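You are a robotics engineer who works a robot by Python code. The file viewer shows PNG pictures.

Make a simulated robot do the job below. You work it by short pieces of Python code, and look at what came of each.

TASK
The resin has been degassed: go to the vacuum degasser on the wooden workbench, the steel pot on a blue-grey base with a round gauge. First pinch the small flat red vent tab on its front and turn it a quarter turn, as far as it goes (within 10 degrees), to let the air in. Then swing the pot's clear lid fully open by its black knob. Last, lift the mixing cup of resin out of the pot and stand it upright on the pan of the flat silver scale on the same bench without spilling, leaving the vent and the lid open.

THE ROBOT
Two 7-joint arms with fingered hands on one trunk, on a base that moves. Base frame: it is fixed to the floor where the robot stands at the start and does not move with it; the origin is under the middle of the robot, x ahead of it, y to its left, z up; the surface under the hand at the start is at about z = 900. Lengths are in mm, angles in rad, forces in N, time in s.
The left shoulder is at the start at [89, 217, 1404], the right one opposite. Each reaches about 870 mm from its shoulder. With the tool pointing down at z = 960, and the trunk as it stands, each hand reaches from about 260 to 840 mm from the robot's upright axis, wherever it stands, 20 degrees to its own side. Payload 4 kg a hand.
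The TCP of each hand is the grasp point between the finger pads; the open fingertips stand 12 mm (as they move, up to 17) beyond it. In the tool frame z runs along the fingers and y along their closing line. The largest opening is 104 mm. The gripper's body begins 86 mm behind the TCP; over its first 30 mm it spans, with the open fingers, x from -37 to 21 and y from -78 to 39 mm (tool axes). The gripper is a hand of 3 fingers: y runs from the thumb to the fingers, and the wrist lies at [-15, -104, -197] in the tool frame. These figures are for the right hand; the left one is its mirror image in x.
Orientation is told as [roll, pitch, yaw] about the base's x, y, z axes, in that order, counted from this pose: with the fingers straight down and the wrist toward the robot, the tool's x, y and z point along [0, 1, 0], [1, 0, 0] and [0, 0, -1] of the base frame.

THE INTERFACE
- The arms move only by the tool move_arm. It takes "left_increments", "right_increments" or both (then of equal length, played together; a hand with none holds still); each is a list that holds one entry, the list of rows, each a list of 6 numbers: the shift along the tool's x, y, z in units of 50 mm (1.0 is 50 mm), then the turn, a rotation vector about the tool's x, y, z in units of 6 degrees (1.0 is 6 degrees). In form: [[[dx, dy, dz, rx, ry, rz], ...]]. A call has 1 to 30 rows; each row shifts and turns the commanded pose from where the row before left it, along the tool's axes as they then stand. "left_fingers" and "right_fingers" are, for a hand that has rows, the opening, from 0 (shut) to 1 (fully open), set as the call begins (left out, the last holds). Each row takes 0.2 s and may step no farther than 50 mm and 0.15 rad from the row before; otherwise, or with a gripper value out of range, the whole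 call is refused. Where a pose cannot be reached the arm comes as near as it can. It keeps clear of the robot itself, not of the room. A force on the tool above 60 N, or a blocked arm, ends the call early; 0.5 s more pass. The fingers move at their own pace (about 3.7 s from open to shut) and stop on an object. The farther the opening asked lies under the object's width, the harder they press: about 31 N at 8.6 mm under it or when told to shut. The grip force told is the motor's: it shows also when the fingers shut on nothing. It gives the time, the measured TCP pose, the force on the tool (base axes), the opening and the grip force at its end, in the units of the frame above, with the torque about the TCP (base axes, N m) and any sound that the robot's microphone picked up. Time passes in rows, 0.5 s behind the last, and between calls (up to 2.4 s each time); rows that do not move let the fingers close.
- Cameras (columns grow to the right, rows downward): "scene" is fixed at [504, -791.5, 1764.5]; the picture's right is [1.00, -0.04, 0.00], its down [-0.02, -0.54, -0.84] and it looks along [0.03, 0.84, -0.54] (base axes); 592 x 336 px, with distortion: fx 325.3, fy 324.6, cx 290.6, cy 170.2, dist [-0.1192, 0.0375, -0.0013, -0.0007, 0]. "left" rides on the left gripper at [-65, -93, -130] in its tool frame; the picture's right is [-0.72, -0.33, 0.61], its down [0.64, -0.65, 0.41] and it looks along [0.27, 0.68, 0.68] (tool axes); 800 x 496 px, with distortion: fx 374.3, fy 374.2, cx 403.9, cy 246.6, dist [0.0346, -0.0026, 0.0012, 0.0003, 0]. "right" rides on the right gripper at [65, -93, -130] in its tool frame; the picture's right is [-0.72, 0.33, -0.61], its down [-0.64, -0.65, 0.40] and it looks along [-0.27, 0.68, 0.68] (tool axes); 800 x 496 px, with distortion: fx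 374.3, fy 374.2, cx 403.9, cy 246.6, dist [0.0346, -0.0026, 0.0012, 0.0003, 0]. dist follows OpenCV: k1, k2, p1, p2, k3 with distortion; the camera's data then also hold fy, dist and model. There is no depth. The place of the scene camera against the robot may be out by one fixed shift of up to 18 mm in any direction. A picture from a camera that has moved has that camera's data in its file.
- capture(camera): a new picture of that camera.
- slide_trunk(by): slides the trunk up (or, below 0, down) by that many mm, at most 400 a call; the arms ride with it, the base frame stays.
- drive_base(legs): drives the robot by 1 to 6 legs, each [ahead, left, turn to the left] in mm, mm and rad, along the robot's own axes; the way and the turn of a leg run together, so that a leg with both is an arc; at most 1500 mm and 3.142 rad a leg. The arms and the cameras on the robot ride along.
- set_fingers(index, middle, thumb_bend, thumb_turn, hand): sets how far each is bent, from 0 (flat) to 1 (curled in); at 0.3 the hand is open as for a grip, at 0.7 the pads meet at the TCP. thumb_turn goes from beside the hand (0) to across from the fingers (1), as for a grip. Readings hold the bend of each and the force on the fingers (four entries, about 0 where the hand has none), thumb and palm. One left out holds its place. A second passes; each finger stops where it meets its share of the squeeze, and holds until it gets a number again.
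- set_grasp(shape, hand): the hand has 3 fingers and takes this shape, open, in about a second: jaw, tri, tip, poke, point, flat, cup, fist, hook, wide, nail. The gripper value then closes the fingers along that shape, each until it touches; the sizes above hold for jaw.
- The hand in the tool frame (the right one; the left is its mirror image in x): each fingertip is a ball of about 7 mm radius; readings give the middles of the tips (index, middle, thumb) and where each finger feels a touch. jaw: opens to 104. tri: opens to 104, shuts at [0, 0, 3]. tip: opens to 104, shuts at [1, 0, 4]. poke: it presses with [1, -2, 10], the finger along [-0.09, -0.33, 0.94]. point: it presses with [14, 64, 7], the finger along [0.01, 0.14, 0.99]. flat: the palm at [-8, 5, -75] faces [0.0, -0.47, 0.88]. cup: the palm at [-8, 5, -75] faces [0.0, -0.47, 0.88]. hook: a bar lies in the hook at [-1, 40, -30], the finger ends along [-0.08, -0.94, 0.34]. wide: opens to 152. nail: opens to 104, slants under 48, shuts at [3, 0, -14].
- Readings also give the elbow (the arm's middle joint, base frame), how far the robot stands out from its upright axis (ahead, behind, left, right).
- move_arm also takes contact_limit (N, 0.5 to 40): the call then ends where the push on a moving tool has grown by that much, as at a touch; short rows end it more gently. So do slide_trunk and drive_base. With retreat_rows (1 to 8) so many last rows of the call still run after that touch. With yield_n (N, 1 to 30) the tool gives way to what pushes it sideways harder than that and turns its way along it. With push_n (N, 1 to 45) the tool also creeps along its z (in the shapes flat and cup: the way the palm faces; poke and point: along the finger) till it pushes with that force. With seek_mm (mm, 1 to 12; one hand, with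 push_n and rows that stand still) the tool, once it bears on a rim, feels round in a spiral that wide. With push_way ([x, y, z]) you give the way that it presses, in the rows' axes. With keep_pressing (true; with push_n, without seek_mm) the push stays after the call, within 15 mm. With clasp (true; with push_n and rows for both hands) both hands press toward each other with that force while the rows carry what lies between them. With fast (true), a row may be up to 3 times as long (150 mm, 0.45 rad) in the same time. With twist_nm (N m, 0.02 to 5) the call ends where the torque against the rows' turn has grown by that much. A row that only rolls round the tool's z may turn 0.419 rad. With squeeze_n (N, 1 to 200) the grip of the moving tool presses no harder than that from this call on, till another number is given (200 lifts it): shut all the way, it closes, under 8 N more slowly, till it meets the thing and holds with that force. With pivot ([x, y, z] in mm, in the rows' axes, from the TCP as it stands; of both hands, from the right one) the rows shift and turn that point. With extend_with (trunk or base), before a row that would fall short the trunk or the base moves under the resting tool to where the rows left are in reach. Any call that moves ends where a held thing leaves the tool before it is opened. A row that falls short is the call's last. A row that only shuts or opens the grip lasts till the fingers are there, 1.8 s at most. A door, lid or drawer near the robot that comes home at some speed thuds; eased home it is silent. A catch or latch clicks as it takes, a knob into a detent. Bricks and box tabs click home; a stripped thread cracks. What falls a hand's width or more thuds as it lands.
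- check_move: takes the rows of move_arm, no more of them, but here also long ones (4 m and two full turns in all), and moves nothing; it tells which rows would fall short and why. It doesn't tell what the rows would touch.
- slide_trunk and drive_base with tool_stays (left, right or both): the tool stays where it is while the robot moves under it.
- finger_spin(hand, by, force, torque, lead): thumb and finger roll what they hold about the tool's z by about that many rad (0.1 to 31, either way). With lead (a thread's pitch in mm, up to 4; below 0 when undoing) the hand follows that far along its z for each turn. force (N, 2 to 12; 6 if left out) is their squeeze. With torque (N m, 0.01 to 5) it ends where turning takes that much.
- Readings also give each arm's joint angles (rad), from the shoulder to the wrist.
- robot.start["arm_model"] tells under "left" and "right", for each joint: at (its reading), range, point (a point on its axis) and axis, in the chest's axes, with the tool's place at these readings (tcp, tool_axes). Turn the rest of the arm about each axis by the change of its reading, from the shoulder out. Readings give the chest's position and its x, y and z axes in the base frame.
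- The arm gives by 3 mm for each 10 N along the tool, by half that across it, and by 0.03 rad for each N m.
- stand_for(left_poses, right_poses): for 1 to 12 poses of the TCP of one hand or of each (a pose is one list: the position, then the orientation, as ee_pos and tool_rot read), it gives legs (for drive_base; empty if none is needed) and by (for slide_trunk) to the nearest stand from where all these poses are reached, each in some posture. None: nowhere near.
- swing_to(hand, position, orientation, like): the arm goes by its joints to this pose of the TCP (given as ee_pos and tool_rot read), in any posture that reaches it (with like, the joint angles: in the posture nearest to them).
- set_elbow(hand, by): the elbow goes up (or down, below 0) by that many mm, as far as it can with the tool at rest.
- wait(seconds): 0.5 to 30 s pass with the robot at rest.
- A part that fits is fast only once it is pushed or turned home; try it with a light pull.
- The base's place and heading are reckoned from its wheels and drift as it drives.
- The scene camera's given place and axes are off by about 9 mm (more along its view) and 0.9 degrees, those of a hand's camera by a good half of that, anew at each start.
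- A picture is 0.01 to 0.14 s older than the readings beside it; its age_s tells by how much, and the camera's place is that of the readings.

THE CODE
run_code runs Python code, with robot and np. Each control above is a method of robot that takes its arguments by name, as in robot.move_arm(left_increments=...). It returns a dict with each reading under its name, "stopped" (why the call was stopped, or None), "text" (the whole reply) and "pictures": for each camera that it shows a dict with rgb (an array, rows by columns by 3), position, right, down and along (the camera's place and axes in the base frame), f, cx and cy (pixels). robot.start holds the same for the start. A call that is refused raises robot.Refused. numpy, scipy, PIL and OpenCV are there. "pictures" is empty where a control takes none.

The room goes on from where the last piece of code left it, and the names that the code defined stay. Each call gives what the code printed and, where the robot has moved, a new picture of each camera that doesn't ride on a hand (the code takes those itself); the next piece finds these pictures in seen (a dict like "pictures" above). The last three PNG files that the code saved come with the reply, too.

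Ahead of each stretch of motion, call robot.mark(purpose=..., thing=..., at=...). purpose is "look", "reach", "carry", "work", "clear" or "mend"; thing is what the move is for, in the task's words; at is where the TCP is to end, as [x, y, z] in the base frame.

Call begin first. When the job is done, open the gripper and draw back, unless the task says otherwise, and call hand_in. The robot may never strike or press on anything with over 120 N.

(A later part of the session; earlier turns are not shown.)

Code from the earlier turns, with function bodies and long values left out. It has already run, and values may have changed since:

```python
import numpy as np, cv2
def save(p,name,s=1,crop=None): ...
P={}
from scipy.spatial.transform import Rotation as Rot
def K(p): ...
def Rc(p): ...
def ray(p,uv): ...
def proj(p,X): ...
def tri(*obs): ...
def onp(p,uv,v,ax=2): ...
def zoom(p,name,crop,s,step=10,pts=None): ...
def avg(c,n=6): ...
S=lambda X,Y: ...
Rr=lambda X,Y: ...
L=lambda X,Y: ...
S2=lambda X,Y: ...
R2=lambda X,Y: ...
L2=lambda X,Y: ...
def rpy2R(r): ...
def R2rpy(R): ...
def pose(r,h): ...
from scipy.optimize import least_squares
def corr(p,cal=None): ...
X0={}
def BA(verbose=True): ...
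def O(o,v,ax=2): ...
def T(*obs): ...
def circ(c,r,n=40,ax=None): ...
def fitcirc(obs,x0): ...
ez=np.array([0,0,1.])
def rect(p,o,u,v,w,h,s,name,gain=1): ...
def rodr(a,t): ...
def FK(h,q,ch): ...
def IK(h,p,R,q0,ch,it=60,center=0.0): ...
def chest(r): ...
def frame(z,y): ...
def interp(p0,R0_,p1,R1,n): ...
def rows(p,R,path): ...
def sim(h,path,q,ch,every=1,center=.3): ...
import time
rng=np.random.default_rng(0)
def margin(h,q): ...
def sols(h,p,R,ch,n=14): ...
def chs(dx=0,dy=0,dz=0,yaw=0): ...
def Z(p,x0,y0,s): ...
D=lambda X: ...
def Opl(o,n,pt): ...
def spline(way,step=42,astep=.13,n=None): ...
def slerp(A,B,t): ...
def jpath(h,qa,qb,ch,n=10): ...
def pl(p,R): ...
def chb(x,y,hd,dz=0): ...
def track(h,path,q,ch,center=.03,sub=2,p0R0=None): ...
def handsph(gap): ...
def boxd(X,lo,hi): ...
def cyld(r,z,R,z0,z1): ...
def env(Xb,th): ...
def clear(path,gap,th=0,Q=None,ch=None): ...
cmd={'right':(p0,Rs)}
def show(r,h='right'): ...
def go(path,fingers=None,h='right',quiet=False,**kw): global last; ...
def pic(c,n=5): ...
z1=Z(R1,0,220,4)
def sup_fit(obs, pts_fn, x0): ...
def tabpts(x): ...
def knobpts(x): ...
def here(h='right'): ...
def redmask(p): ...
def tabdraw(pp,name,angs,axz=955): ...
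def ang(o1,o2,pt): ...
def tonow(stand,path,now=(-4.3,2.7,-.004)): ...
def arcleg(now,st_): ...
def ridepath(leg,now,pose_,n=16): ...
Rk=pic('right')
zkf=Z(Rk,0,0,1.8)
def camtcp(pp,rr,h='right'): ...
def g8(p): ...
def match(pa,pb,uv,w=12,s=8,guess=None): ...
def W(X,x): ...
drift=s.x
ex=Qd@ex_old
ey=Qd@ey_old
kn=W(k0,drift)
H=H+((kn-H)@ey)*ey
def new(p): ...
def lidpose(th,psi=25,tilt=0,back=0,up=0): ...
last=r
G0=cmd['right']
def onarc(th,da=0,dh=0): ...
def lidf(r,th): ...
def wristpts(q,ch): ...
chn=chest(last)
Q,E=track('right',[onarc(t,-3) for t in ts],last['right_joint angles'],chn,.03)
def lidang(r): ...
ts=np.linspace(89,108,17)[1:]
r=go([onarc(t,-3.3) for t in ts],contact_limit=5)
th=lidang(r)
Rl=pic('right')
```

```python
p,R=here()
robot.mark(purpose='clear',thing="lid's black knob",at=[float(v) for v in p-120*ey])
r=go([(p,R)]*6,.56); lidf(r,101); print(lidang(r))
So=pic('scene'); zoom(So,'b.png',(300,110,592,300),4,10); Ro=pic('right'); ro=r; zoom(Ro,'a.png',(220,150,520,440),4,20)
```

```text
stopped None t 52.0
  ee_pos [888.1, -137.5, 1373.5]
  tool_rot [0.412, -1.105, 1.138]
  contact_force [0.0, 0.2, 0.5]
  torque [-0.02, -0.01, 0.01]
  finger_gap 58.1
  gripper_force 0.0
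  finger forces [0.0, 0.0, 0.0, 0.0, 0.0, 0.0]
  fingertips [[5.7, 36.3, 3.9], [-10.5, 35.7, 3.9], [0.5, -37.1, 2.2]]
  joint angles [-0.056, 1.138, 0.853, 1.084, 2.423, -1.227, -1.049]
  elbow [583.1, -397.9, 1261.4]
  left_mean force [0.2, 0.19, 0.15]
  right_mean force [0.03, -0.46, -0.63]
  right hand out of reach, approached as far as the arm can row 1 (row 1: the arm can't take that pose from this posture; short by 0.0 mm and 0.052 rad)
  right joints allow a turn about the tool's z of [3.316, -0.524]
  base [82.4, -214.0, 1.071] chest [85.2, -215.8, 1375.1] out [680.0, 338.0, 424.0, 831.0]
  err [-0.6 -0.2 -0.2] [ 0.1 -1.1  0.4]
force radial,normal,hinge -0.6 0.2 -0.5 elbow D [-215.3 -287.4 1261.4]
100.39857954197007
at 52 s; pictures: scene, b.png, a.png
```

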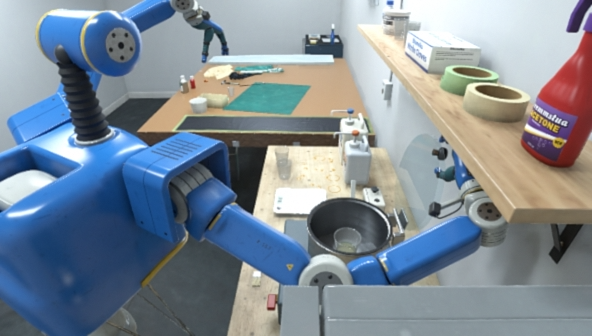

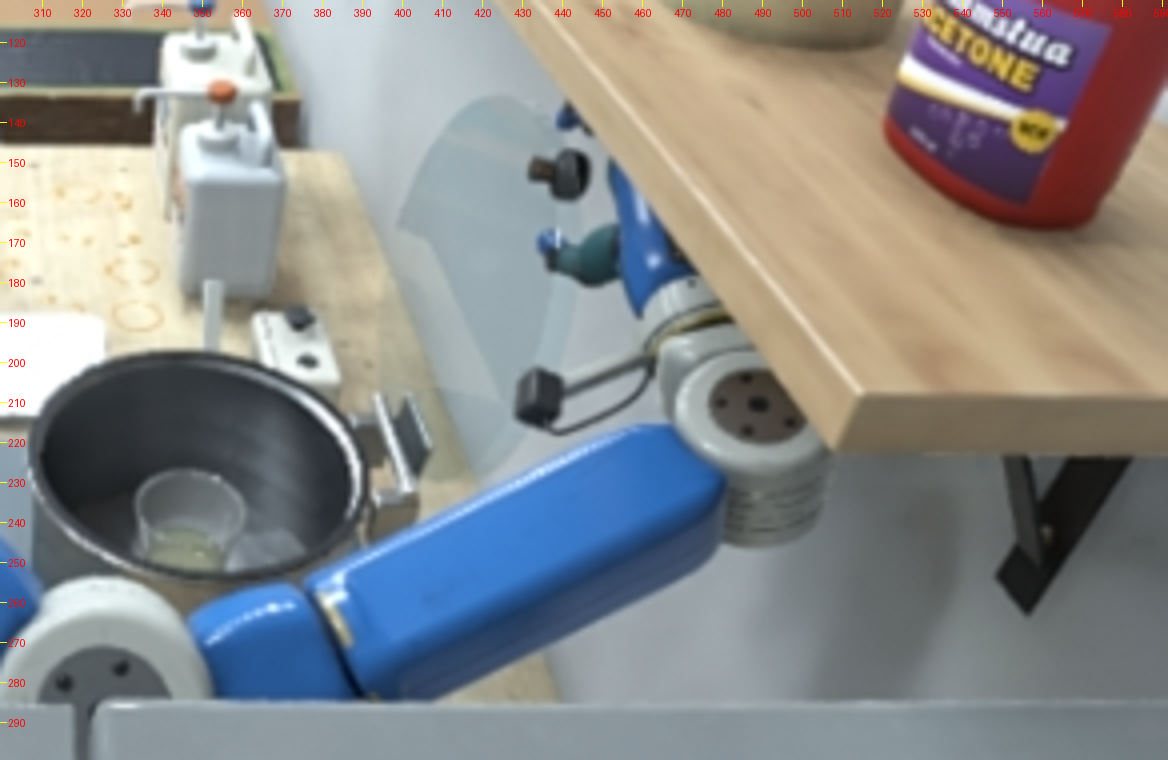

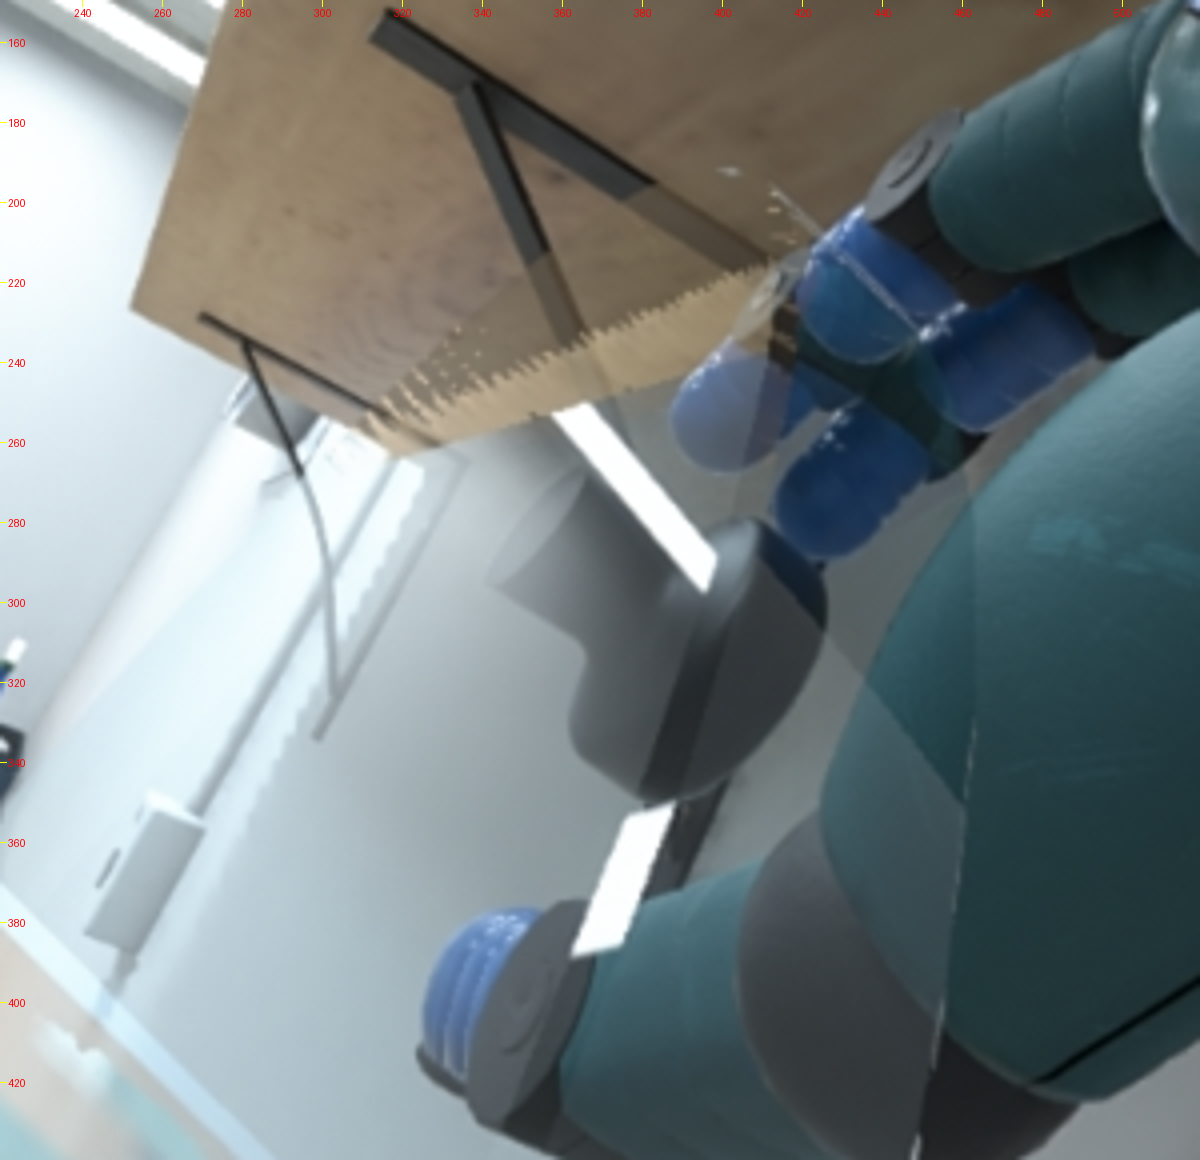

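```python
from scipy.optimize import minimize
pc_,R=camtcp(Ro,ro); qn=np.array(ro['right_joint angles']); chn=chest(ro); print(D(pc_), pose(ro,'right')[0]-pc_, FK('right',qn,chn)[0]-pc_)
zo=Z(Ro,220,150,4)
print('knob',D(Opl(zo(700,660),ey,H)), 'at100',D(H+rodr(ey,np.radians(100))@(kn-H)))
print('brace',[D(Opl(o,ey,H+240*ey)) for o in [zo(468,90),zo(382,25)]])
t_=robot.check_move(right_increments=[rows(pc_,R,[(pc_-200*ex,R)])])['text']; print(t_,(pose(ro,'right')[0]-200*ex+np.array(ro['right_fingertips'])@R.T).round())
cc,e=fitcirc([S(565,460),S(727,468),S(640,404),Rr(790,336),Rr(913,432),Rr(825,500),Rr(708,385),Rr(740,468),Rr(870,362),L(771,440),L(1046,440),L(910,350),L(905,530),L(832,367),L(1000,505),z1(1040,500),z1(803,730),z1(900,590),z1(1120,502)],[687,-127,1100,45]); print(cc,e)
cupc=W(cc[:3],drift); print(cupc,D(cupc))
def B(x,y,z): return np.r_[(H+x*ex+y*ey)[:2],z]
def clear2(path,gap,th,Q,ch,raw=False):
    out={}
    for i,(p,R) in enumerate(path):
        hs=handsph(gap[i] if np.ndim(gap) else gap); hs=np.delete(hs,-2,0)
        X=p+hs[:,:3]@R.T; r=hs[:,3]; pf,_,pts,axs=FK('right',Q[i+1],ch); pts=pts+(p-pf)
        X=np.vstack([X,np.linspace(pts[3],pts[5],6)[:5],pts[5]+np.outer([-36,0,36],axs[5])]); r=np.r_[r,[74,55,48,46,46],[47,42,47]]
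        for k,v in env(X,th).items(): out.setdefault(k,[]).append(float((v-r).min()))
    return out if raw else {k:(round(min(v)),int(np.argmin(v))) for k,v in out.items()}
Rcup=rpy2R([0,0,np.radians(65)]); over=np.r_[cupc[:2],1190.]
def mk(x):
    w=[(pc_,R)]
    for i,f in enumerate([0,0,.4]):
        v=x[6*i:6*i+6]; w.append((B(*v[:3]),Rot.from_rotvec(np.radians(v[3]*ex+v[4]*ey+v[5]*ez)).as_matrix()@slerp(R,Rcup,f)))
    return spline(w+[(over,Rcup)],22,.11)
def cost(x):
    path=mk(x); Q,E=track('right',path,qn,chn,.05); c=clear2(path,58,100,Q,chn,True)
    lid=np.array(c['lid']); want=np.minimum(18,8+2*np.arange(len(lid)))
    v=np.maximum(want-lid,0).max()*3+max(11-min(c['knob']),0)*3+sum(max(m-min(c[k]),0) for k,m in [('brk',25),('cab',30),('shelf',25),('wall',30),('pot',30),('base',30)])
    return v+.6*len(path)+300*E.max()+np.abs(np.diff(Q,axis=0)).sum()
x=np.array([68,-50,1392,6,0,-2, 55,-115,1420,16,0,-10, -50,-95,1360,0,0,0.]); best=cost(x); print(best); t=time.time(); sg=np.tile([6,8,8,3,4,3],3)*np.repeat([.6,1,2.5],6)
while time.time()-t<45:
    y=x+sg*rng.normal(size=18)*(rng.random(18)<.3)*rng.choice([.4,1,1.5]); c=cost(y)
    if c<best: x,best=y,c
xe=x; pathE=mk(xe); Q,E=track('right',pathE,qn,chn,.05); c=clear2(pathE,58,100,Q,chn,True); print(best,xe.round())
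for i,(p_,R_) in enumerate(pathE): print(i,D(p_),Q[i+1].round(2),D(FK('right',Q[i+1],chn)[2][3]).round(),{k:round(c[k][i]) for k in ['lid','knob','brk','cab','shelf']})
```

```text
[  67.4   -2.9 1370.7] [ 0.478 -0.601  2.8  ] [-3.538 -4.204  5.344]
knob [  70.3   -0.  1372.8] at100 [  66.2    0.  1376.4]
brace [array([  36.2,  240. , 1510.4]), array([   8.6,  240. , 1512.8])]
every row is in reach
right fingertips at the last pose, as now bent (base frame): [[693.0, -103.0, 1406.0], [710.0, -104.0, 1403.0], [685.0, -135.0, 1341.0]] [[ 690. -103. 1405.]
 [ 706. -104. 1402.]
 [ 681. -135. 1340.]]
[ 690.2 -128.3 1098.5   37.7] [ 0.6  0.7  1.3 -0.9  0.   0.8 -0.6  0.6 -0.6  0.6 -0.8 -0.3  0.3 -0.5 -0.8  1.8 -0.3 -1.1 -0.6]
[ 688.359 -118.843 1100.057] [-132.7   -0.9 1100.1]
144.1372590165646
32.3936586230446 [  94.  -25. 1387.   13.    0.  -15.   75. -131. 1420.   26.   -2.  -19.  -87.  -14. 1406.   25.  -65.    2.]
0 [  77.1   -5.9 1375. ] [-0.04  1.08  0.88  1.12  2.4  -1.13 -1.07] [-224. -287. 1243.] {'lid': 13, 'knob': 11, 'brk': 27, 'cab': 99, 'shelf': 70}
1 [  85.6  -11.  1379.5] [-0.04  1.01  0.92  1.18  2.39 -1.04 -1.08] [-232. -286. 1226.] {'lid': 14, 'knob': 13, 'brk': 38, 'cab': 100, 'shelf': 67}
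2 [  92.8  -21.4 1385.1] [-0.04  0.95  0.97  1.24  2.38 -0.96 -1.09] [-241. -283. 1210.] {'lid': 15, 'knob': 17, 'brk': 50, 'cab': 103, 'shelf': 63}
3 [  96.7  -40.9 1392.2] [-0.05  0.9   1.03  1.28  2.38 -0.92 -1.09] [-250. -283. 1197.] {'lid': 20, 'knob': 26, 'brk': 58, 'cab': 103, 'shelf': 58}
4 [  96.6  -61.9 1398.6] [-0.06  0.88  1.08  1.29  2.39 -0.92 -1.08] [-255. -284. 1190.] {'lid': 25, 'knob': 41, 'brk': 60, 'cab': 102, 'shelf': 53}
5 [  94.   -82.7 1404.6] [-0.06  0.86  1.13  1.3   2.4  -0.93 -1.07] [-260. -287. 1186.] {'lid': 29, 'knob': 58, 'brk': 50, 'cab': 99, 'shelf': 48}
6 [  89.  -103.2 1410.6] [-0.07  0.84  1.18  1.31  2.41 -0.96 -1.07] [-263. -290. 1184.] {'lid': 31, 'knob': 76, 'brk': 41, 'cab': 96, 'shelf': 43}
7 [  80.7 -122.5 1416.7] [-0.08  0.83  1.23  1.31  2.42 -1.   -1.07] [-267. -292. 1181.] {'lid': 32, 'knob': 94, 'brk': 31, 'cab': 86, 'shelf': 38}
8 [  66.1 -137.1 1423. ] [-0.08  0.81  1.28  1.34  2.43 -1.05 -1.11] [-271. -292. 1176.] {'lid': 36, 'knob': 109, 'brk': 27, 'cab': 72, 'shelf': 33}
9 [  48.5 -139.  1427.1] [-0.07  0.78  1.32  1.38  2.42 -1.1  -1.17] [-275. -289. 1170.] {'lid': 35, 'knob': 112, 'brk': 36, 'cab': 69, 'shelf': 30}
10 [  32.5 -133.5 1429. ] [-0.06  0.76  1.33  1.44  2.4  -1.13 -1.24] [-278. -283. 1163.] {'lid': 31, 'knob': 110, 'brk': 49, 'cab': 72, 'shelf': 27}
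11 [  17.1 -124.1 1429.6] [-0.04  0.73  1.34  1.49  2.38 -1.16 -1.31] [-282. -278. 1158.] {'lid': 25, 'knob': 105, 'brk': 64, 'cab': 78, 'shelf': 26}
12 [   2.1 -112.2 1429.3] [-0.03  0.71  1.34  1.56  2.35 -1.19 -1.37] [-286. -273. 1152.] {'lid': 20, 'knob': 100, 'brk': 80, 'cab': 87, 'shelf': 25}
13 [ -12.9  -98.5 1428. ] [-0.03  0.69  1.33  1.62  2.31 -1.2  -1.43] [-290. -269. 1146.] {'lid': 23, 'knob': 95, 'brk': 95, 'cab': 98, 'shelf': 26}
14 [ -27.9  -83.2 1425.9] [-0.02  0.66  1.32  1.69  2.27 -1.21 -1.49] [-294. -266. 1141.] {'lid': 31, 'knob': 93, 'brk': 108, 'cab': 110, 'shelf': 32}
15 [ -42.5  -67.2 1422.9] [-0.03  0.64  1.3   1.77  2.22 -1.21 -1.53] [-299. -264. 1136.] {'lid': 43, 'knob': 93, 'brk': 121, 'cab': 122, 'shelf': 46}
16 [ -56.6  -50.9 1419. ] [-0.03  0.62  1.28  1.85  2.17 -1.2  -1.57] [-305. -263. 1131.] {'lid': 55, 'knob': 96, 'brk': 129, 'cab': 123, 'shelf': 62}
17 [ -70.4  -34.6 1414.1] [-0.05  0.6   1.26  1.93  2.11 -1.19 -1.59] [-311. -265. 1128.] {'lid': 66, 'knob': 103, 'brk': 138, 'cab': 121, 'shelf': 77}
18 [ -83.9  -18.6 1407.7] [-0.07  0.59  1.22  2.01  2.04 -1.16 -1.59] [-317. -270. 1125.] {'lid': 78, 'knob': 112, 'brk': 149, 'cab': 117, 'shelf': 92}
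19 [ -97.    -3.2 1399.3] [-0.11  0.58  1.19  2.1   1.95 -1.12 -1.56] [-324. -278. 1123.] {'lid': 90, 'knob': 123, 'brk': 161, 'cab': 110, 'shelf': 109}
20 [-109.6   10.7 1388.1] [-0.16  0.58  1.15  2.19  1.85 -1.07 -1.48] [-330. -291. 1125.] {'lid': 101, 'knob': 135, 'brk': 174, 'cab': 97, 'shelf': 126}
21 [-120.5   21.9 1374. ] [-0.22  0.6   1.1   2.27  1.72 -1.03 -1.35] [-334. -308. 1130.] {'lid': 111, 'knob': 147, 'brk': 186, 'cab': 82, 'shelf': 134}
22 [-128.    28.7 1359.9] [-0.27  0.63  1.07  2.33  1.6  -1.   -1.18] [-334. -323. 1139.] {'lid': 119, 'knob': 159, 'brk': 195, 'cab': 67, 'shelf': 137}
23 [-133.    32.4 1346.2] [-0.3   0.66  1.04  2.37  1.5  -1.01 -1.02] [-332. -334. 1147.] {'lid': 124, 'knob': 169, 'brk': 200, 'cab': 56, 'shelf': 139}
24 [-136.4   34.  1332.9] [-0.33  0.69  1.02  2.39  1.41 -1.03 -0.86] [-328. -342. 1156.] {'lid': 128, 'knob': 178, 'brk': 204, 'cab': 47, 'shelf': 140}
25 [-138.6   34.1 1319.7] [-0.34  0.72  1.    2.41  1.34 -1.08 -0.72] [-323. -347. 1163.] {'lid': 131, 'knob': 186, 'brk': 206, 'cab': 42, 'shelf': 140}
26 [-139.9   33.1 1306.6] [-0.35  0.75  0.98  2.41  1.29 -1.12 -0.6 ] [-317. -350. 1171.] {'lid': 133, 'knob': 194, 'brk': 207, 'cab': 38, 'shelf': 139}
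27 [-140.5   31.1 1293.5] [-0.36  0.78  0.96  2.4   1.26 -1.18 -0.48] [-311. -352. 1178.] {'lid': 134, 'knob': 195, 'brk': 208, 'cab': 35, 'shelf': 136}
28 [-140.6   28.4 1280.2] [-0.36  0.81  0.94  2.39  1.24 -1.23 -0.38] [-305. -354. 1185.] {'lid': 131, 'knob': 195, 'brk': 207, 'cab': 33, 'shelf': 133}
29 [-140.1   25.  1266.7] [-0.36  0.84  0.92  2.37  1.23 -1.28 -0.29] [-299. -355. 1192.] {'lid': 125, 'knob': 192, 'brk': 207, 'cab': 31, 'shelf': 128}
30 [-139.3   21.  1252.8] [-0.37  0.87  0.9   2.34  1.22 -1.33 -0.21] [-294. -355. 1199.] {'lid': 119, 'knob': 188, 'brk': 206, 'cab': 31, 'shelf': 123}
31 [-138.1   16.4 1238.4] [-0.37  0.9   0.87  2.31  1.23 -1.37 -0.14] [-288. -356. 1206.] {'lid': 113, 'knob': 180, 'brk': 205, 'cab': 30, 'shelf': 117}
32 [-136.6   11.2 1223.3] [-0.37  0.93  0.84  2.27  1.24 -1.41 -0.08] [-283. -356. 1212.] {'lid': 106, 'knob': 172, 'brk': 204, 'cab': 30, 'shelf': 113}
33 [-134.7    5.5 1207.3] [-0.37  0.96  0.81  2.22  1.25 -1.45 -0.03] [-278. -356. 1219.] {'lid': 98, 'knob': 165, 'brk': 205, 'cab': 30, 'shelf': 109}
34 [-132.7   -0.9 1190. ] [-0.37  0.99  0.77  2.17  1.26 -1.48  0.02] [-273. -355. 1225.] {'lid': 88, 'knob': 158, 'brk': 206, 'cab': 31, 'shelf': 108}
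at 52 s; pictures: scene
```

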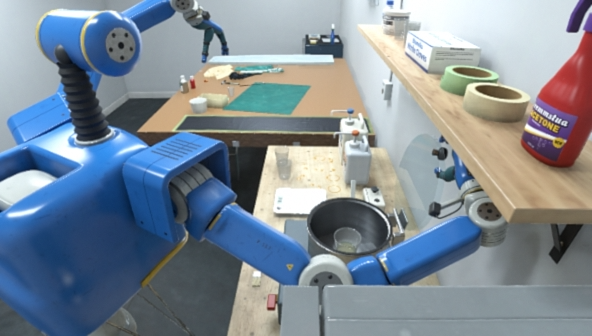

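```python
print(clear2(pathE[:14],58,101,Q,chn))
# a more direct second half
qe=Q[14]; best=None
for yw in [55,65,75]:
  Rcup=rpy2R([0,0,np.radians(yw)])
  for m,f in [((-80,-45,1370),.4),((-90,-30,1380),.35),((-100,-15,1370),.4)]:
    p2=spline([pathE[13],(B(*m),slerp(pathE[13][1],Rcup,f)),(over,Rcup)],26,.125); Q2,E2=track('right',p2,qe,chn,.05)
    print(yw,m,len(p2),E2.max().round(3),Q2[-1].round(2),{k:v for k,v in clear2(p2,104,101,Q2,chn).items() if k in('cab','lid','shelf','pot')})
c=robot.check_move(right_increments=[rows(pc_,R,pathE[:14])])['text']; print(c); assert c.startswith('every')
cmd['right']=(pc_,R)
robot.mark(purpose='clear',thing="lid's black knob",at=[float(v) for v in pathE[13][0]])
r=go(pathE[:14]); print(D(np.array(r['right_elbow'])))
Sx=pic('scene'); zoom(Sx,'b.png',(300,110,592,300),4,10); Rx=pic('right'); rx=r; zoom(Rx,'a.png',(0,0,800,496),1.8,50)
```

```text
{'bench': (172, 13), 'base': (94, 13), 'pot': (119, 13), 'wall': (49, 0), 'shelf': (25, 12), 'cab': (69, 9), 'brk': (27, 0), 'lid': (9, 0), 'knob': (11, 1)}
55 (-80, -45, 1370) 14 0.0 [-0.74  1.25  0.82  2.21  1.28 -1.15  0.35] {'pot': (28, 13), 'shelf': (20, 0), 'cab': (-42, 10), 'lid': (26, 0)}
55 (-90, -30, 1380) 14 0.0 [-0.72  1.24  0.81  2.21  1.28 -1.16  0.35] {'pot': (28, 13), 'shelf': (21, 0), 'cab': (-39, 10), 'lid': (31, 0)}
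55 (-100, -15, 1370) 14 0.0 [-0.72  1.24  0.81  2.21  1.28 -1.16  0.35] {'pot': (28, 13), 'shelf': (21, 0), 'cab': (-37, 9), 'lid': (30, 0)}
65 (-80, -45, 1370) 14 0.0 [-0.72  1.24  0.82  2.15  1.42 -1.13  0.1 ] {'pot': (28, 13), 'shelf': (20, 0), 'cab': (-38, 10), 'lid': (26, 0)}
65 (-90, -30, 1380) 14 0.0 [-0.72  1.24  0.82  2.15  1.42 -1.13  0.1 ] {'pot': (28, 13), 'shelf': (21, 0), 'cab': (-35, 10), 'lid': (30, 0)}
65 (-100, -15, 1370) 14 0.0 [-0.71  1.24  0.82  2.15  1.42 -1.14  0.1 ] {'pot': (28, 13), 'shelf': (21, 0), 'cab': (-34, 9), 'lid': (29, 0)}
75 (-80, -45, 1370) 14 0.0 [-0.68  1.24  0.8   2.09  1.55 -1.16 -0.14] {'pot': (28, 13), 'shelf': (20, 0), 'cab': (-30, 10), 'lid': (26, 0)}
75 (-90, -30, 1380) 13 0.0 [-0.69  1.24  0.8   2.09  1.55 -1.15 -0.14] {'pot': (27, 12), 'shelf': (22, 0), 'cab': (-29, 9), 'lid': (31, 0)}
75 (-100, -15, 1370) 14 0.0 [-0.68  1.24  0.8   2.09  1.55 -1.16 -0.14] {'pot': (28, 13), 'shelf': (21, 0), 'cab': (-26, 9), 'lid': (29, 0)}
every row is in reach
right fingertips at the last pose, as now bent (base frame): [[788.0, -216.0, 1464.0], [802.0, -223.0, 1470.0], [818.0, -230.0, 1398.0]]
stopped None t 55.4
  ee_pos [803.5, -227.1, 1432.5]
  tool_rot [-1.653, -1.188, 2.797]
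  contact_force [0.1, -0.3, 0.2]
  torque [-0.01, -0.01, 0.01]
  finger_gap 58.1
  gripper_force 0.1
  finger forces [0.0, 0.1, 0.0, 0.0, 0.1, 0.0]
  fingertips [[5.7, 36.3, 3.9], [-10.5, 35.7, 3.9], [0.5, -37.1, 2.2]]
  joint angles [-0.068, 0.709, 1.316, 1.616, 2.367, -1.171, -1.452]
  elbow [508.8, -385.3, 1149.7]
  right joints allow a turn about the tool's z of [1.571, -2.094]
  base [82.4, -214.0, 1.071] chest [85.4, -214.6, 1374.0] out [680.0, 338.0, 424.0, 762.0]
  err [ 3.5 -1.4  4.5] [ 0.1 -0.   0.2]
[-290.3 -280.8 1149.7]
at 55 s; pictures: scene, b.png, a.png
```

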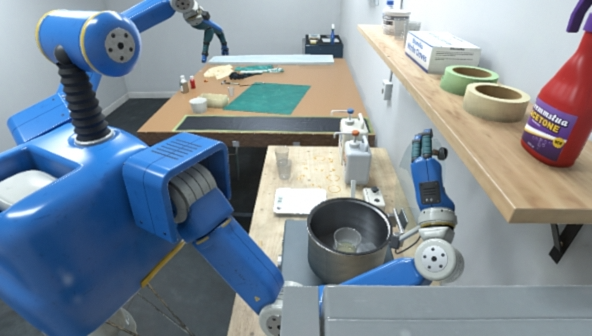

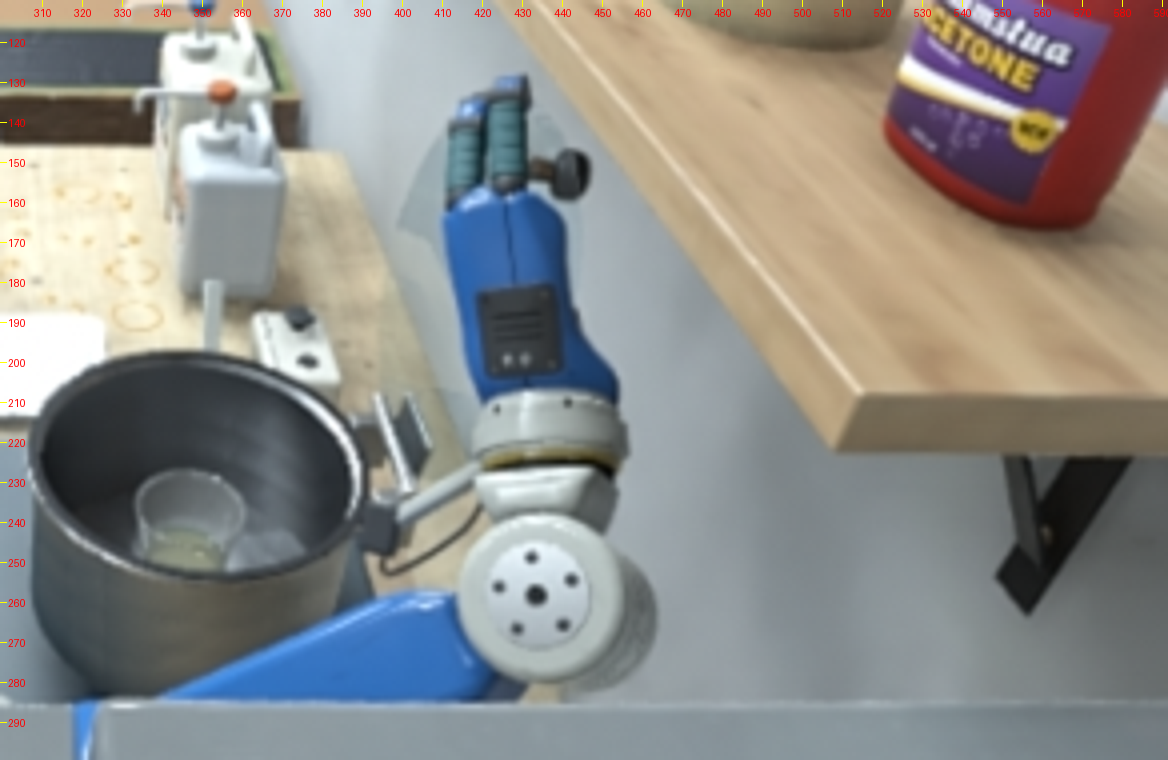

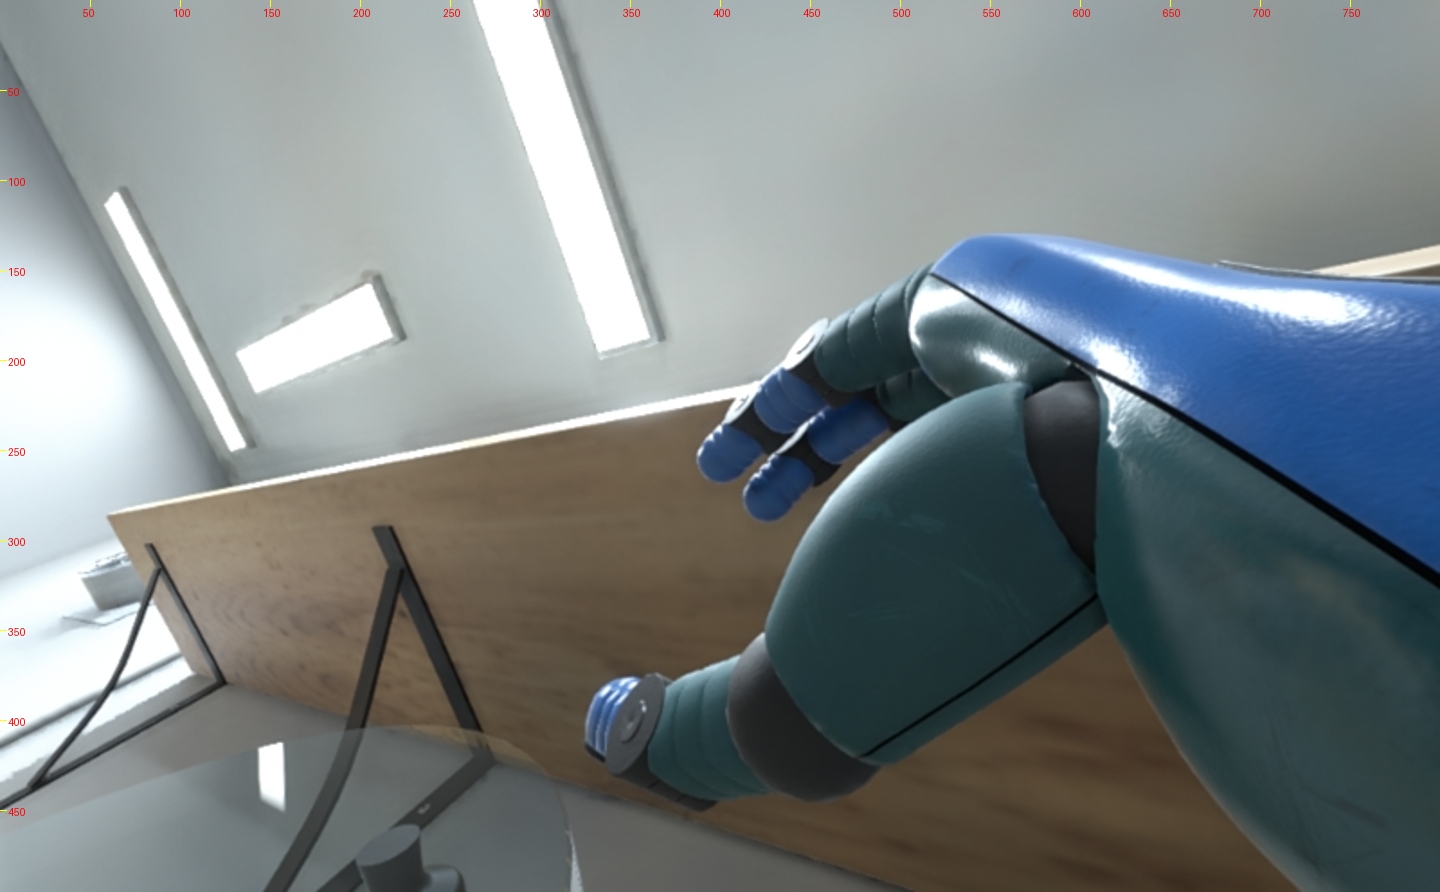

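```python
pc_,R=camtcp(Rx,rx); qn=np.array(rx['right_joint angles']); chn=chest(rx)
sc=[D(W(O(o,917),drift)) for o in [S(218,170),S(518,175),S(200,320),L(355,930),L(500,1185),L(150,1030),S(240,238),S(232,290)]]; print(sc)
pan=B(-243,400,917)
def rest(Rcup,dyaw=0):
    g=np.r_[cupc[:2],1085.]; up=np.r_[cupc[:2],1255.]; R2_=rodr(ez,np.radians(dyaw))@Rcup
    return interp(over,Rcup,g,Rcup,7),interp(g,Rcup,up,Rcup,10)+spline([(up,Rcup),(B(-200,200,1250),slerp(Rcup,R2_,.5)),(pan+[0,0,140],R2_)],25)+interp(pan+[0,0,140],R2_,pan+[0,0,70],R2_,5)
for dx,dy in [(0,0),(-40,110),(-50,160),(-50,220)]:
  sh=dx*ex+dy*ey; ch=(chn[0]+sh,chn[1])
  for yw in [45,70]:
    Rcup=rpy2R([0,0,np.radians(yw)]); s0=pc_+sh
    p2=spline([(s0,R),((s0*.55+over*.45)-25*ex+25*ez,slerp(R,Rcup,.45)),(over,Rcup)],24,.115); a,b=rest(Rcup)
    Q2,E2=track('right',p2+a+b,qn,ch,.03); n=len(p2)
    print(dx,dy,yw,n,E2.max().round(3),'margin',round(min(margin('right',q) for q in Q2),2),'min|q6|',abs(Q2[:,5]).min().round(2),{k:v for k,v in clear2(p2+a+b,104,101,Q2,ch).items() if k in('cab','lid','shelf','base')})
    print('     elbows',[D(FK('right',Q2[i],ch)[2][3]).round().tolist() for i in(n,n+7,n+17,-1)])
```

```text
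[array([-379.9,  477.5,  918.6]), array([-161. ,  479.5,  918.6]), array([-378. ,  308. ,  918.6]), array([-162.4,  320.1,  918.6]), array([-287.3,  315.9,  918.6]), array([-162.6,  461.7,  918.6]), array([-358. ,  397.2,  918.6]), array([-359.2,  340. ,  918.6])]
0 0 45 16 1.202 margin 0.04 min|q6| 0.47 {'base': (58, 57), 'shelf': (19, 0), 'cab': (-50, 12), 'lid': (23, 0)}
     elbows [[-263.0, -402.0, 1363.0], [-265.0, -398.0, 1332.0], [-254.0, -391.0, 1360.0], [-233.0, -95.0, 1527.0]]
0 0 70 15 1.156 margin 0.04 min|q6| 0.18 {'base': (27, 56), 'shelf': (20, 0), 'cab': (-46, 11), 'lid': (23, 0)}
     elbows [[-264.0, -402.0, 1352.0], [-269.0, -400.0, 1320.0], [-254.0, -390.0, 1350.0], [-234.0, -94.0, 1528.0]]
-40 110 45 16 0.813 margin 0.04 min|q6| 0.47 {'base': (60, 22), 'shelf': (42, 0), 'cab': (59, 15), 'lid': (53, 0)}
     elbows [[-374.0, -349.0, 1344.0], [-385.0, -344.0, 1295.0], [-357.0, -336.0, 1333.0], [-271.0, 14.0, 1525.0]]
-40 110 70 15 0.82 margin 0.04 min|q6| 0.18 {'base': (53, 56), 'shelf': (44, 0), 'cab': (65, 14), 'lid': (51, 0)}
     elbows [[-360.0, -335.0, 1318.0], [-376.0, -330.0, 1270.0], [-343.0, -322.0, 1319.0], [-272.0, 15.0, 1526.0]]
-50 160 45 16 0.658 margin 0.04 min|q6| 0.49 {'base': (60, 22), 'shelf': (49, 0), 'cab': (110, 33), 'lid': (45, 0)}
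     elbows [[-413.0, -314.0, 1335.0], [-427.0, -306.0, 1281.0], [-394.0, -302.0, 1325.0], [-280.0, 63.0, 1524.0]]
-50 160 70 15 0.69 margin 0.04 min|q6| 0.2 {'base': (60, 21), 'shelf': (51, 0), 'cab': (114, 14), 'lid': (41, 0)}
     elbows [[-392.0, -296.0, 1308.0], [-409.0, -288.0, 1257.0], [-372.0, -285.0, 1312.0], [-281.0, 64.0, 1525.0]]
-50 220 45 16 0.494 margin 0.04 min|q6| 0.54 {'base': (60, 22), 'shelf': (49, 0), 'cab': (163, 35), 'lid': (44, 0)}
     elbows [[-449.0, -267.0, 1322.0], [-465.0, -254.0, 1263.0], [-427.0, -257.0, 1316.0], [-279.0, 121.0, 1522.0]]
-50 220 70 15 0.001 margin 0.18 min|q6| 0.61 {'base': (60, 21), 'shelf': (51, 0), 'cab': (167, 31), 'lid': (40, 0)}
     elbows [[-419.0, -249.0, 1298.0], [-437.0, -236.0, 1246.0], [-399.0, -240.0, 1307.0], [-243.0, -12.0, 1277.0]]
at 55 s; pictures: none, as the robot has not moved
```

```python
def mk2(x):
    Rcup=rpy2R([0,0,np.radians(x[6])])
    Rm=Rot.from_rotvec(np.radians(x[3]*ex+x[4]*ey+x[5]*ez)).as_matrix()@slerp(R,Rcup,.45)
    p2=spline([(pc_,R),(B(*x[:3]),Rm),(over,Rcup)],24,.11); a,b=rest(Rcup,x[7]); return p2,a,b
def cost2(x,show_=False):
    p2,a,b=mk2(x); path=p2+a+b; Q,E=track('right',path,qn,chn,.035); n=len(p2)
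    c=clear2(path,np.minimum(104,58+6*np.arange(len(path))),101,Q,chn,True); c['pot']=c['pot'][:n]
    v=sum(max(m-min(c[k]),0) for k,m in [('lid',24),('cab',42),('shelf',25),('pot',25),('base',30)])
    mg=min(margin('right',q) for q in Q)
    if show_:
        print({k:round(min(c[k])) for k in c},mg,E.max(),n)
        for i in range(0,len(path),2): print(i,D(path[i][0]).round(),Q[i+1].round(2),D(FK('right',Q[i+1],chn)[2][3]).round(),round(c['cab'][i]))
    return v+.8*n+300*E.max()+np.abs(np.diff(Q,axis=0)).sum()+100*max(.12-mg,0)+.03*abs(x[7])
x=np.array([-105,15,1385,15,-30,0,60,0.]); best=cost2(x); print(best); t=time.time(); sg=np.array([15,15,15,7,7,7,8,8])
while time.time()-t<45:
    y=x+sg*rng.normal(size=8)*(rng.random(8)<.4)*rng.choice([.4,1,1.5]); c=cost2(y)
    if c<best: x,best=y,c
x2=x; print(best,x2.round()); cost2(x2,True)
```

```text
70.81193693785856
32.02147063271775 [ -50.   -5. 1348.    6.  -41.   -1.   61.    1.]
{'bench': 76, 'base': 60, 'pot': 28, 'wall': 154, 'shelf': 37, 'cab': 42, 'brk': 110, 'lid': 24, 'knob': 77} 0.15252418427849035 1.1504744136190832e-08 20
0 [ -17.  -80. 1416.] [-0.08  0.67  1.29  1.69  2.29 -1.15 -1.51] [-299. -279. 1142.] 107
2 [ -30.  -47. 1389.] [-0.11  0.59  1.23  1.84  2.13 -1.08 -1.59] [-320. -280. 1126.] 107
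4 [ -44.  -16. 1360.] [-0.16  0.53  1.15  2.01  1.94 -0.98 -1.63] [-343. -287. 1114.] 104
6 [ -61.   11. 1327.] [-0.27  0.51  1.02  2.18  1.64 -0.84 -1.47] [-362. -312. 1115.] 87
8 [ -76.   24. 1297.] [-0.34  0.56  0.93  2.3   1.29 -0.83 -1.07] [-362. -334. 1128.] 66
10 [ -88.   27. 1274.] [-0.34  0.6   0.9   2.35  1.09 -0.98 -0.75] [-350. -335. 1136.] 60
12 [ -98.   25. 1255.] [-0.32  0.66  0.88  2.36  1.02 -1.15 -0.51] [-332. -333. 1146.] 57
14 [-108.   20. 1237.] [-0.3   0.73  0.86  2.34  1.02 -1.31 -0.32] [-314. -331. 1159.] 55
16 [-117.   13. 1219.] [-0.28  0.79  0.83  2.29  1.06 -1.45 -0.16] [-298. -330. 1172.] 56
18 [-127.    4. 1200.] [-0.27  0.85  0.8   2.23  1.12 -1.57 -0.02] [-285. -328. 1185.] 58
20 [-133.   -1. 1175.] [-0.29  0.85  0.76  2.2   1.13 -1.59  0.03] [-287. -332. 1185.] 54
22 [-133.   -1. 1145.] [-0.32  0.81  0.71  2.19  1.08 -1.52 -0.01] [-302. -338. 1175.] 48
24 [-133.   -1. 1115.] [-0.35  0.76  0.66  2.17  1.03 -1.45 -0.05] [-316. -343. 1165.] 44
26 [-133.   -1. 1085.] [-0.37  0.72  0.61  2.15  0.98 -1.39 -0.09] [-330. -346. 1157.] 44
28 [-133.   -1. 1119.] [-0.36  0.78  0.66  2.18  1.04 -1.45 -0.04] [-314. -344. 1169.] 42
30 [-133.   -1. 1153.] [-0.33  0.84  0.72  2.19  1.1  -1.52  0.01] [-297. -342. 1183.] 45
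32 [-133.   -1. 1187.] [-0.3   0.91  0.77  2.2   1.17 -1.58  0.06] [-279. -337. 1199.] 49
34 [-133.   -1. 1221.] [-0.27  0.98  0.82  2.19  1.24 -1.63  0.1 ] [-262. -332. 1218.] 53
36 [-133.   -1. 1255.] [-0.24  1.06  0.86  2.17  1.3  -1.68  0.14] [-246. -327. 1239.] 59
38 [-149.   46. 1260.] [-0.14  1.15  0.7   2.18  1.28 -1.63  0.28] [-224. -305. 1260.] 81
40 [-166.   93. 1264.] [-0.01  1.25  0.5   2.16  1.26 -1.57  0.42] [-203. -278. 1286.] 108
42 [-181.  140. 1263.] [ 0.18  1.32  0.24  2.13  1.23 -1.5   0.54] [-187. -245. 1311.] 141
44 [-196.  187. 1254.] [ 0.41  1.31 -0.03  2.08  1.16 -1.48  0.62] [-178. -203. 1319.] 183
46 [-209.  232. 1235.] [ 0.57  1.22 -0.22  2.02  1.06 -1.48  0.66] [-177. -160. 1307.] 226
48 [-219.  272. 1207.] [ 0.66  1.12 -0.36  1.93  0.96 -1.45  0.67] [-184. -124. 1291.] 262
50 [-226.  307. 1173.] [ 0.7   1.02 -0.46  1.83  0.86 -1.4   0.68] [-194.  -95. 1274.] 291
52 [-233.  340. 1136.] [ 0.73  0.92 -0.54  1.72  0.78 -1.34  0.67] [-208.  -69. 1257.] 317
54 [-238.  370. 1097.] [ 0.76  0.83 -0.61  1.58  0.71 -1.25  0.66] [-224.  -46. 1242.] 341
56 [-243.  400. 1057.] [ 0.79  0.73 -0.66  1.42  0.66 -1.16  0.64] [-243.  -21. 1230.] 365
58 [-243.  400. 1029.] [ 0.76  0.71 -0.68  1.38  0.63 -1.1   0.64] [-249.  -22. 1220.] 364
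60 [-243.  400. 1001.] [ 0.74  0.68 -0.7   1.33  0.6  -1.04  0.64] [-255.  -22. 1210.] 364
at 55 s; pictures: none, as the robot has not moved
```

```python
p2,a,b=mk2(x2); Rcup=p2[-1][1]
c=robot.check_move(right_increments=[rows(pc_,R,p2+a[-1:]+b[9::4]+b[-1:])])['text']; print(c); assert c.startswith('every')
cmd['right']=(pc_,R)
robot.mark(purpose='reach',thing='mixing cup of resin',at=[float(v) for v in a[-1][0]])
r=go(p2,1.0); print(D(np.array(r['right_elbow'])))
Sc=pic('scene'); zoom(Sc,'b.png',(250,110,500,300),4,10); Rcp=pic('right'); rc=r
zoom(Rcp,'a.png',(0,0,800,496),1.8,50,proj(corr(Rcp),np.vstack([circ(cupc,37.7),circ(B(-132,0,1150),118,60),[pan]])))
print(camtcp(Rcp,r)[0]-over)
```

```text
every row is in reach
right fingertips at the last pose, as now bent (base frame): [[624.0, 322.0, 984.0], [639.0, 314.0, 984.0], [595.0, 255.0, 986.0]]
stopped None t 59.8
  ee_pos [688.7, -121.7, 1190.8]
  tool_rot [-0.001, 0.001, 1.059]
  contact_force [-0.5, -0.3, -0.3]
  torque [0.01, 0.0, -0.02]
  finger_gap 96.4
  gripper_force 0.2
  finger forces [0.1, 0.1, 0.1, 0.0, 0.0, 0.0]
  fingertips [[5.9, 59.3, 1.8], [-10.5, 59.4, 3.9], [-0.2, -58.9, 1.4]]
  joint angles [-0.279, 0.885, 0.794, 2.208, 1.164, -1.621, 0.047]
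  elbow [515.0, -438.5, 1196.2]
  right joints allow a turn about the tool's z of [2.443, -3.316]
  base [82.4, -214.0, 1.071] chest [85.6, -214.0, 1376.2] out [680.0, 338.0, 424.0, 570.0]
  err [ 0.3 -2.9  0.8] [-0.1 -0.  -0.2]
[-279.9 -333.4 1196.2]
[ 2.009 -1.283  0.472]
at 61 s; pictures: scene, b.png, a.png
```

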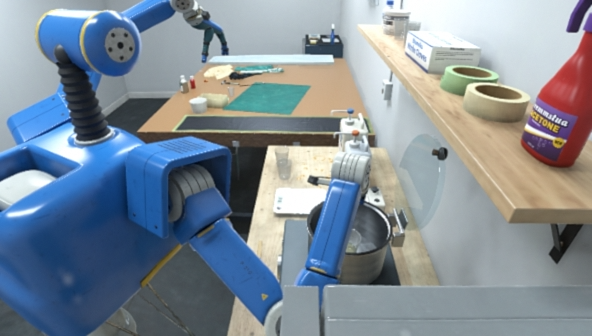

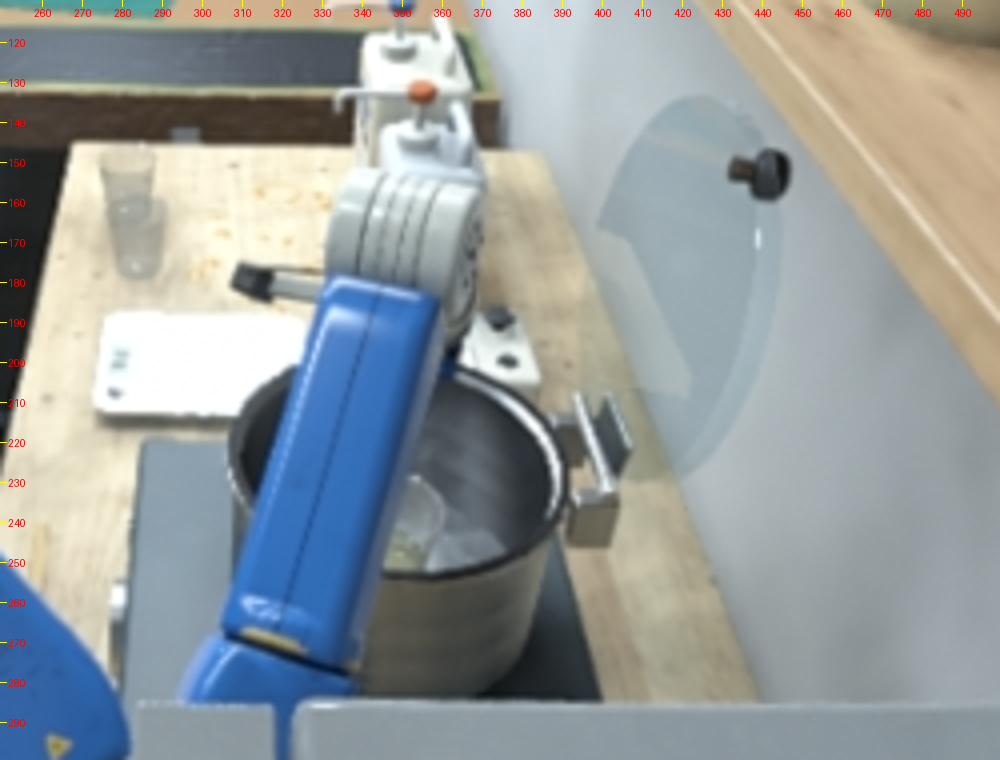

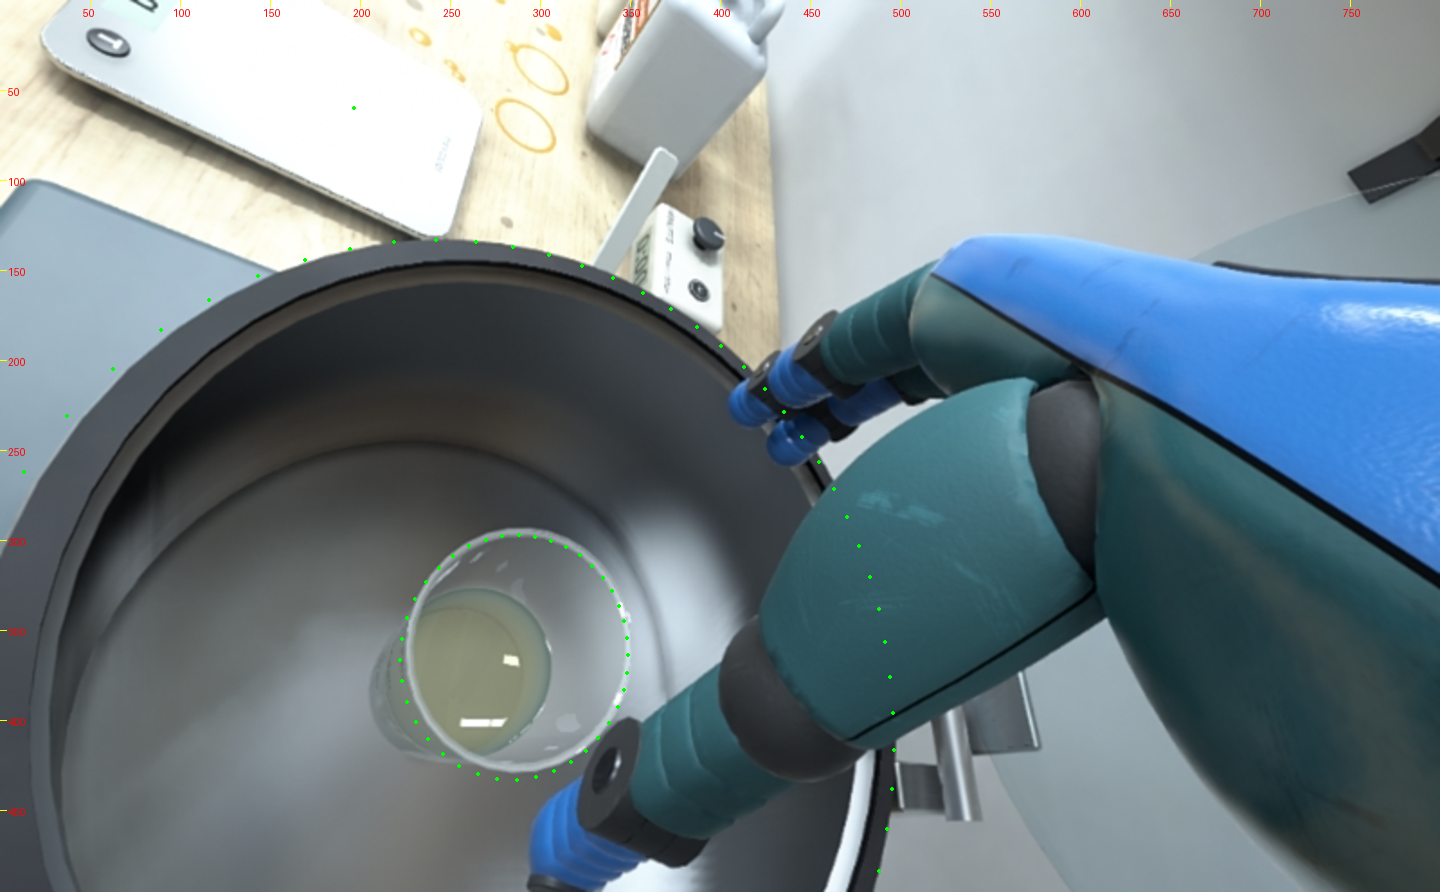

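```python
zc=Z(Rcp,0,0,1.8)
rim=[zc(520,531),zc(460,548),zc(420,596),zc(408,650),zc(425,715),zc(470,760),zc(520,771),zc(575,751),zc(618,703),zc(629,650),zc(615,590),zc(578,548)]
for z in [1097,1100,1103]:
    pts=np.array([O(o,z)[:2] for o in rim]); s=least_squares(lambda x:np.linalg.norm(pts-x[:2],axis=1)-x[2],[688,-118,37]); print(z,s.x,s.fun.std().round(2))
# foot of the cup
foot=[zc(371,690),zc(382,730),zc(410,754),zc(378,650)]
footold=[Rr(692,495),Rr(715,540),Rr(770,560),Rr(820,545),L(905,577),L(850,563),L(965,565)]
for z in [1008,1013,1018,1023]:
    print(z,[np.linalg.norm(O(o,z)[:2]-s.x[:2]).round(1) for o in foot],[np.linalg.norm(O(o,z)[:2]-cc[:2]).round(1) for o in footold],'floor',[np.linalg.norm(O(o,z)[:2]-s.x[:2]).round(1) for o in [zc(410,443),zc(200,510),zc(620,520)]])
print('scale',[D(O(o,917)) for o in [zc(108,42),zc(60,66),zc(425,232),zc(450,225),zc(482,125),zc(45,20),zc(443,152)]])
print('timer',D(W(X0['timerbtn'],drift)),D(O(zc(698,290),X0['timerbtn'][2]+1.5)),'knot',D(W(X0['knot2'],drift)),D(O(zc(246,213),898.5)))
print(tri((new(P['scene']),S(232,290)[1]),(corr(Rcp),zc(108,42)[1]),(new(Rk),zkf(245,190)[1])))
zoom(Rcp,'a.png',(190,275,370,440),6,20)
```

```text
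1097 [ 690.631 -115.964   37.768] 0.25
1100 [ 689.344 -116.685   37.259] 0.25
1103 [ 688.033 -117.4     36.727] 0.25
1008 [np.float64(22.3), np.float64(21.7), np.float64(23.9), np.float64(26.8)] [np.float64(25.9), np.float64(22.7), np.float64(23.3), np.float64(27.6), np.float64(24.4), np.float64(26.7), np.float64(24.5)] floor [np.float64(111.4), np.float64(109.9), np.float64(127.3)]
1013 [np.float64(23.5), np.float64(23.1), np.float64(24.7), np.float64(27.2)] [np.float64(26.4), np.float64(25.2), np.float64(25.5), np.float64(27.8), np.float64(26.2), np.float64(27.9), np.float64(25.8)] floor [np.float64(109.2), np.float64(108.9), np.float64(123.6)]
1018 [np.float64(24.6), np.float64(24.3), np.float64(25.4), np.float64(27.6)] [np.float64(27.1), np.float64(27.6), np.float64(27.9), np.float64(28.3), np.float64(28.0), np.float64(29.1), np.float64(27.2)] floor [np.float64(106.9), np.float64(107.9), np.float64(119.8)]
1023 [np.float64(25.9), np.float64(25.6), np.float64(26.2), np.float64(28.3)] [np.float64(28.1), np.float64(30.1), np.float64(30.2), np.float64(29.1), np.float64(29.7), np.float64(30.4), np.float64(28.6)] floor [np.float64(104.7), np.float64(107.0), np.float64(116.2)]
scale [array([-357.2,  347.7,  917. ]), array([-365.4,  314.7,  917. ]), array([-177.3,  320.4,  917. ]), array([-163.4,  337.7,  917. ]), array([-161.3,  457.7,  917. ]), array([-380.8,  340.9,  917. ]), array([-182. ,  404.8,  917. ])]
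timer [ 34.  359.2 956.7] [ 32.5 360.8 956.6] knot [-214.2  230.   898.4] [-271.2  286.7  898.5]
(array([500.6, 203.6, 955.4]), [12.0, 2.9, 9.2])
at 61 s; pictures: a.png
```

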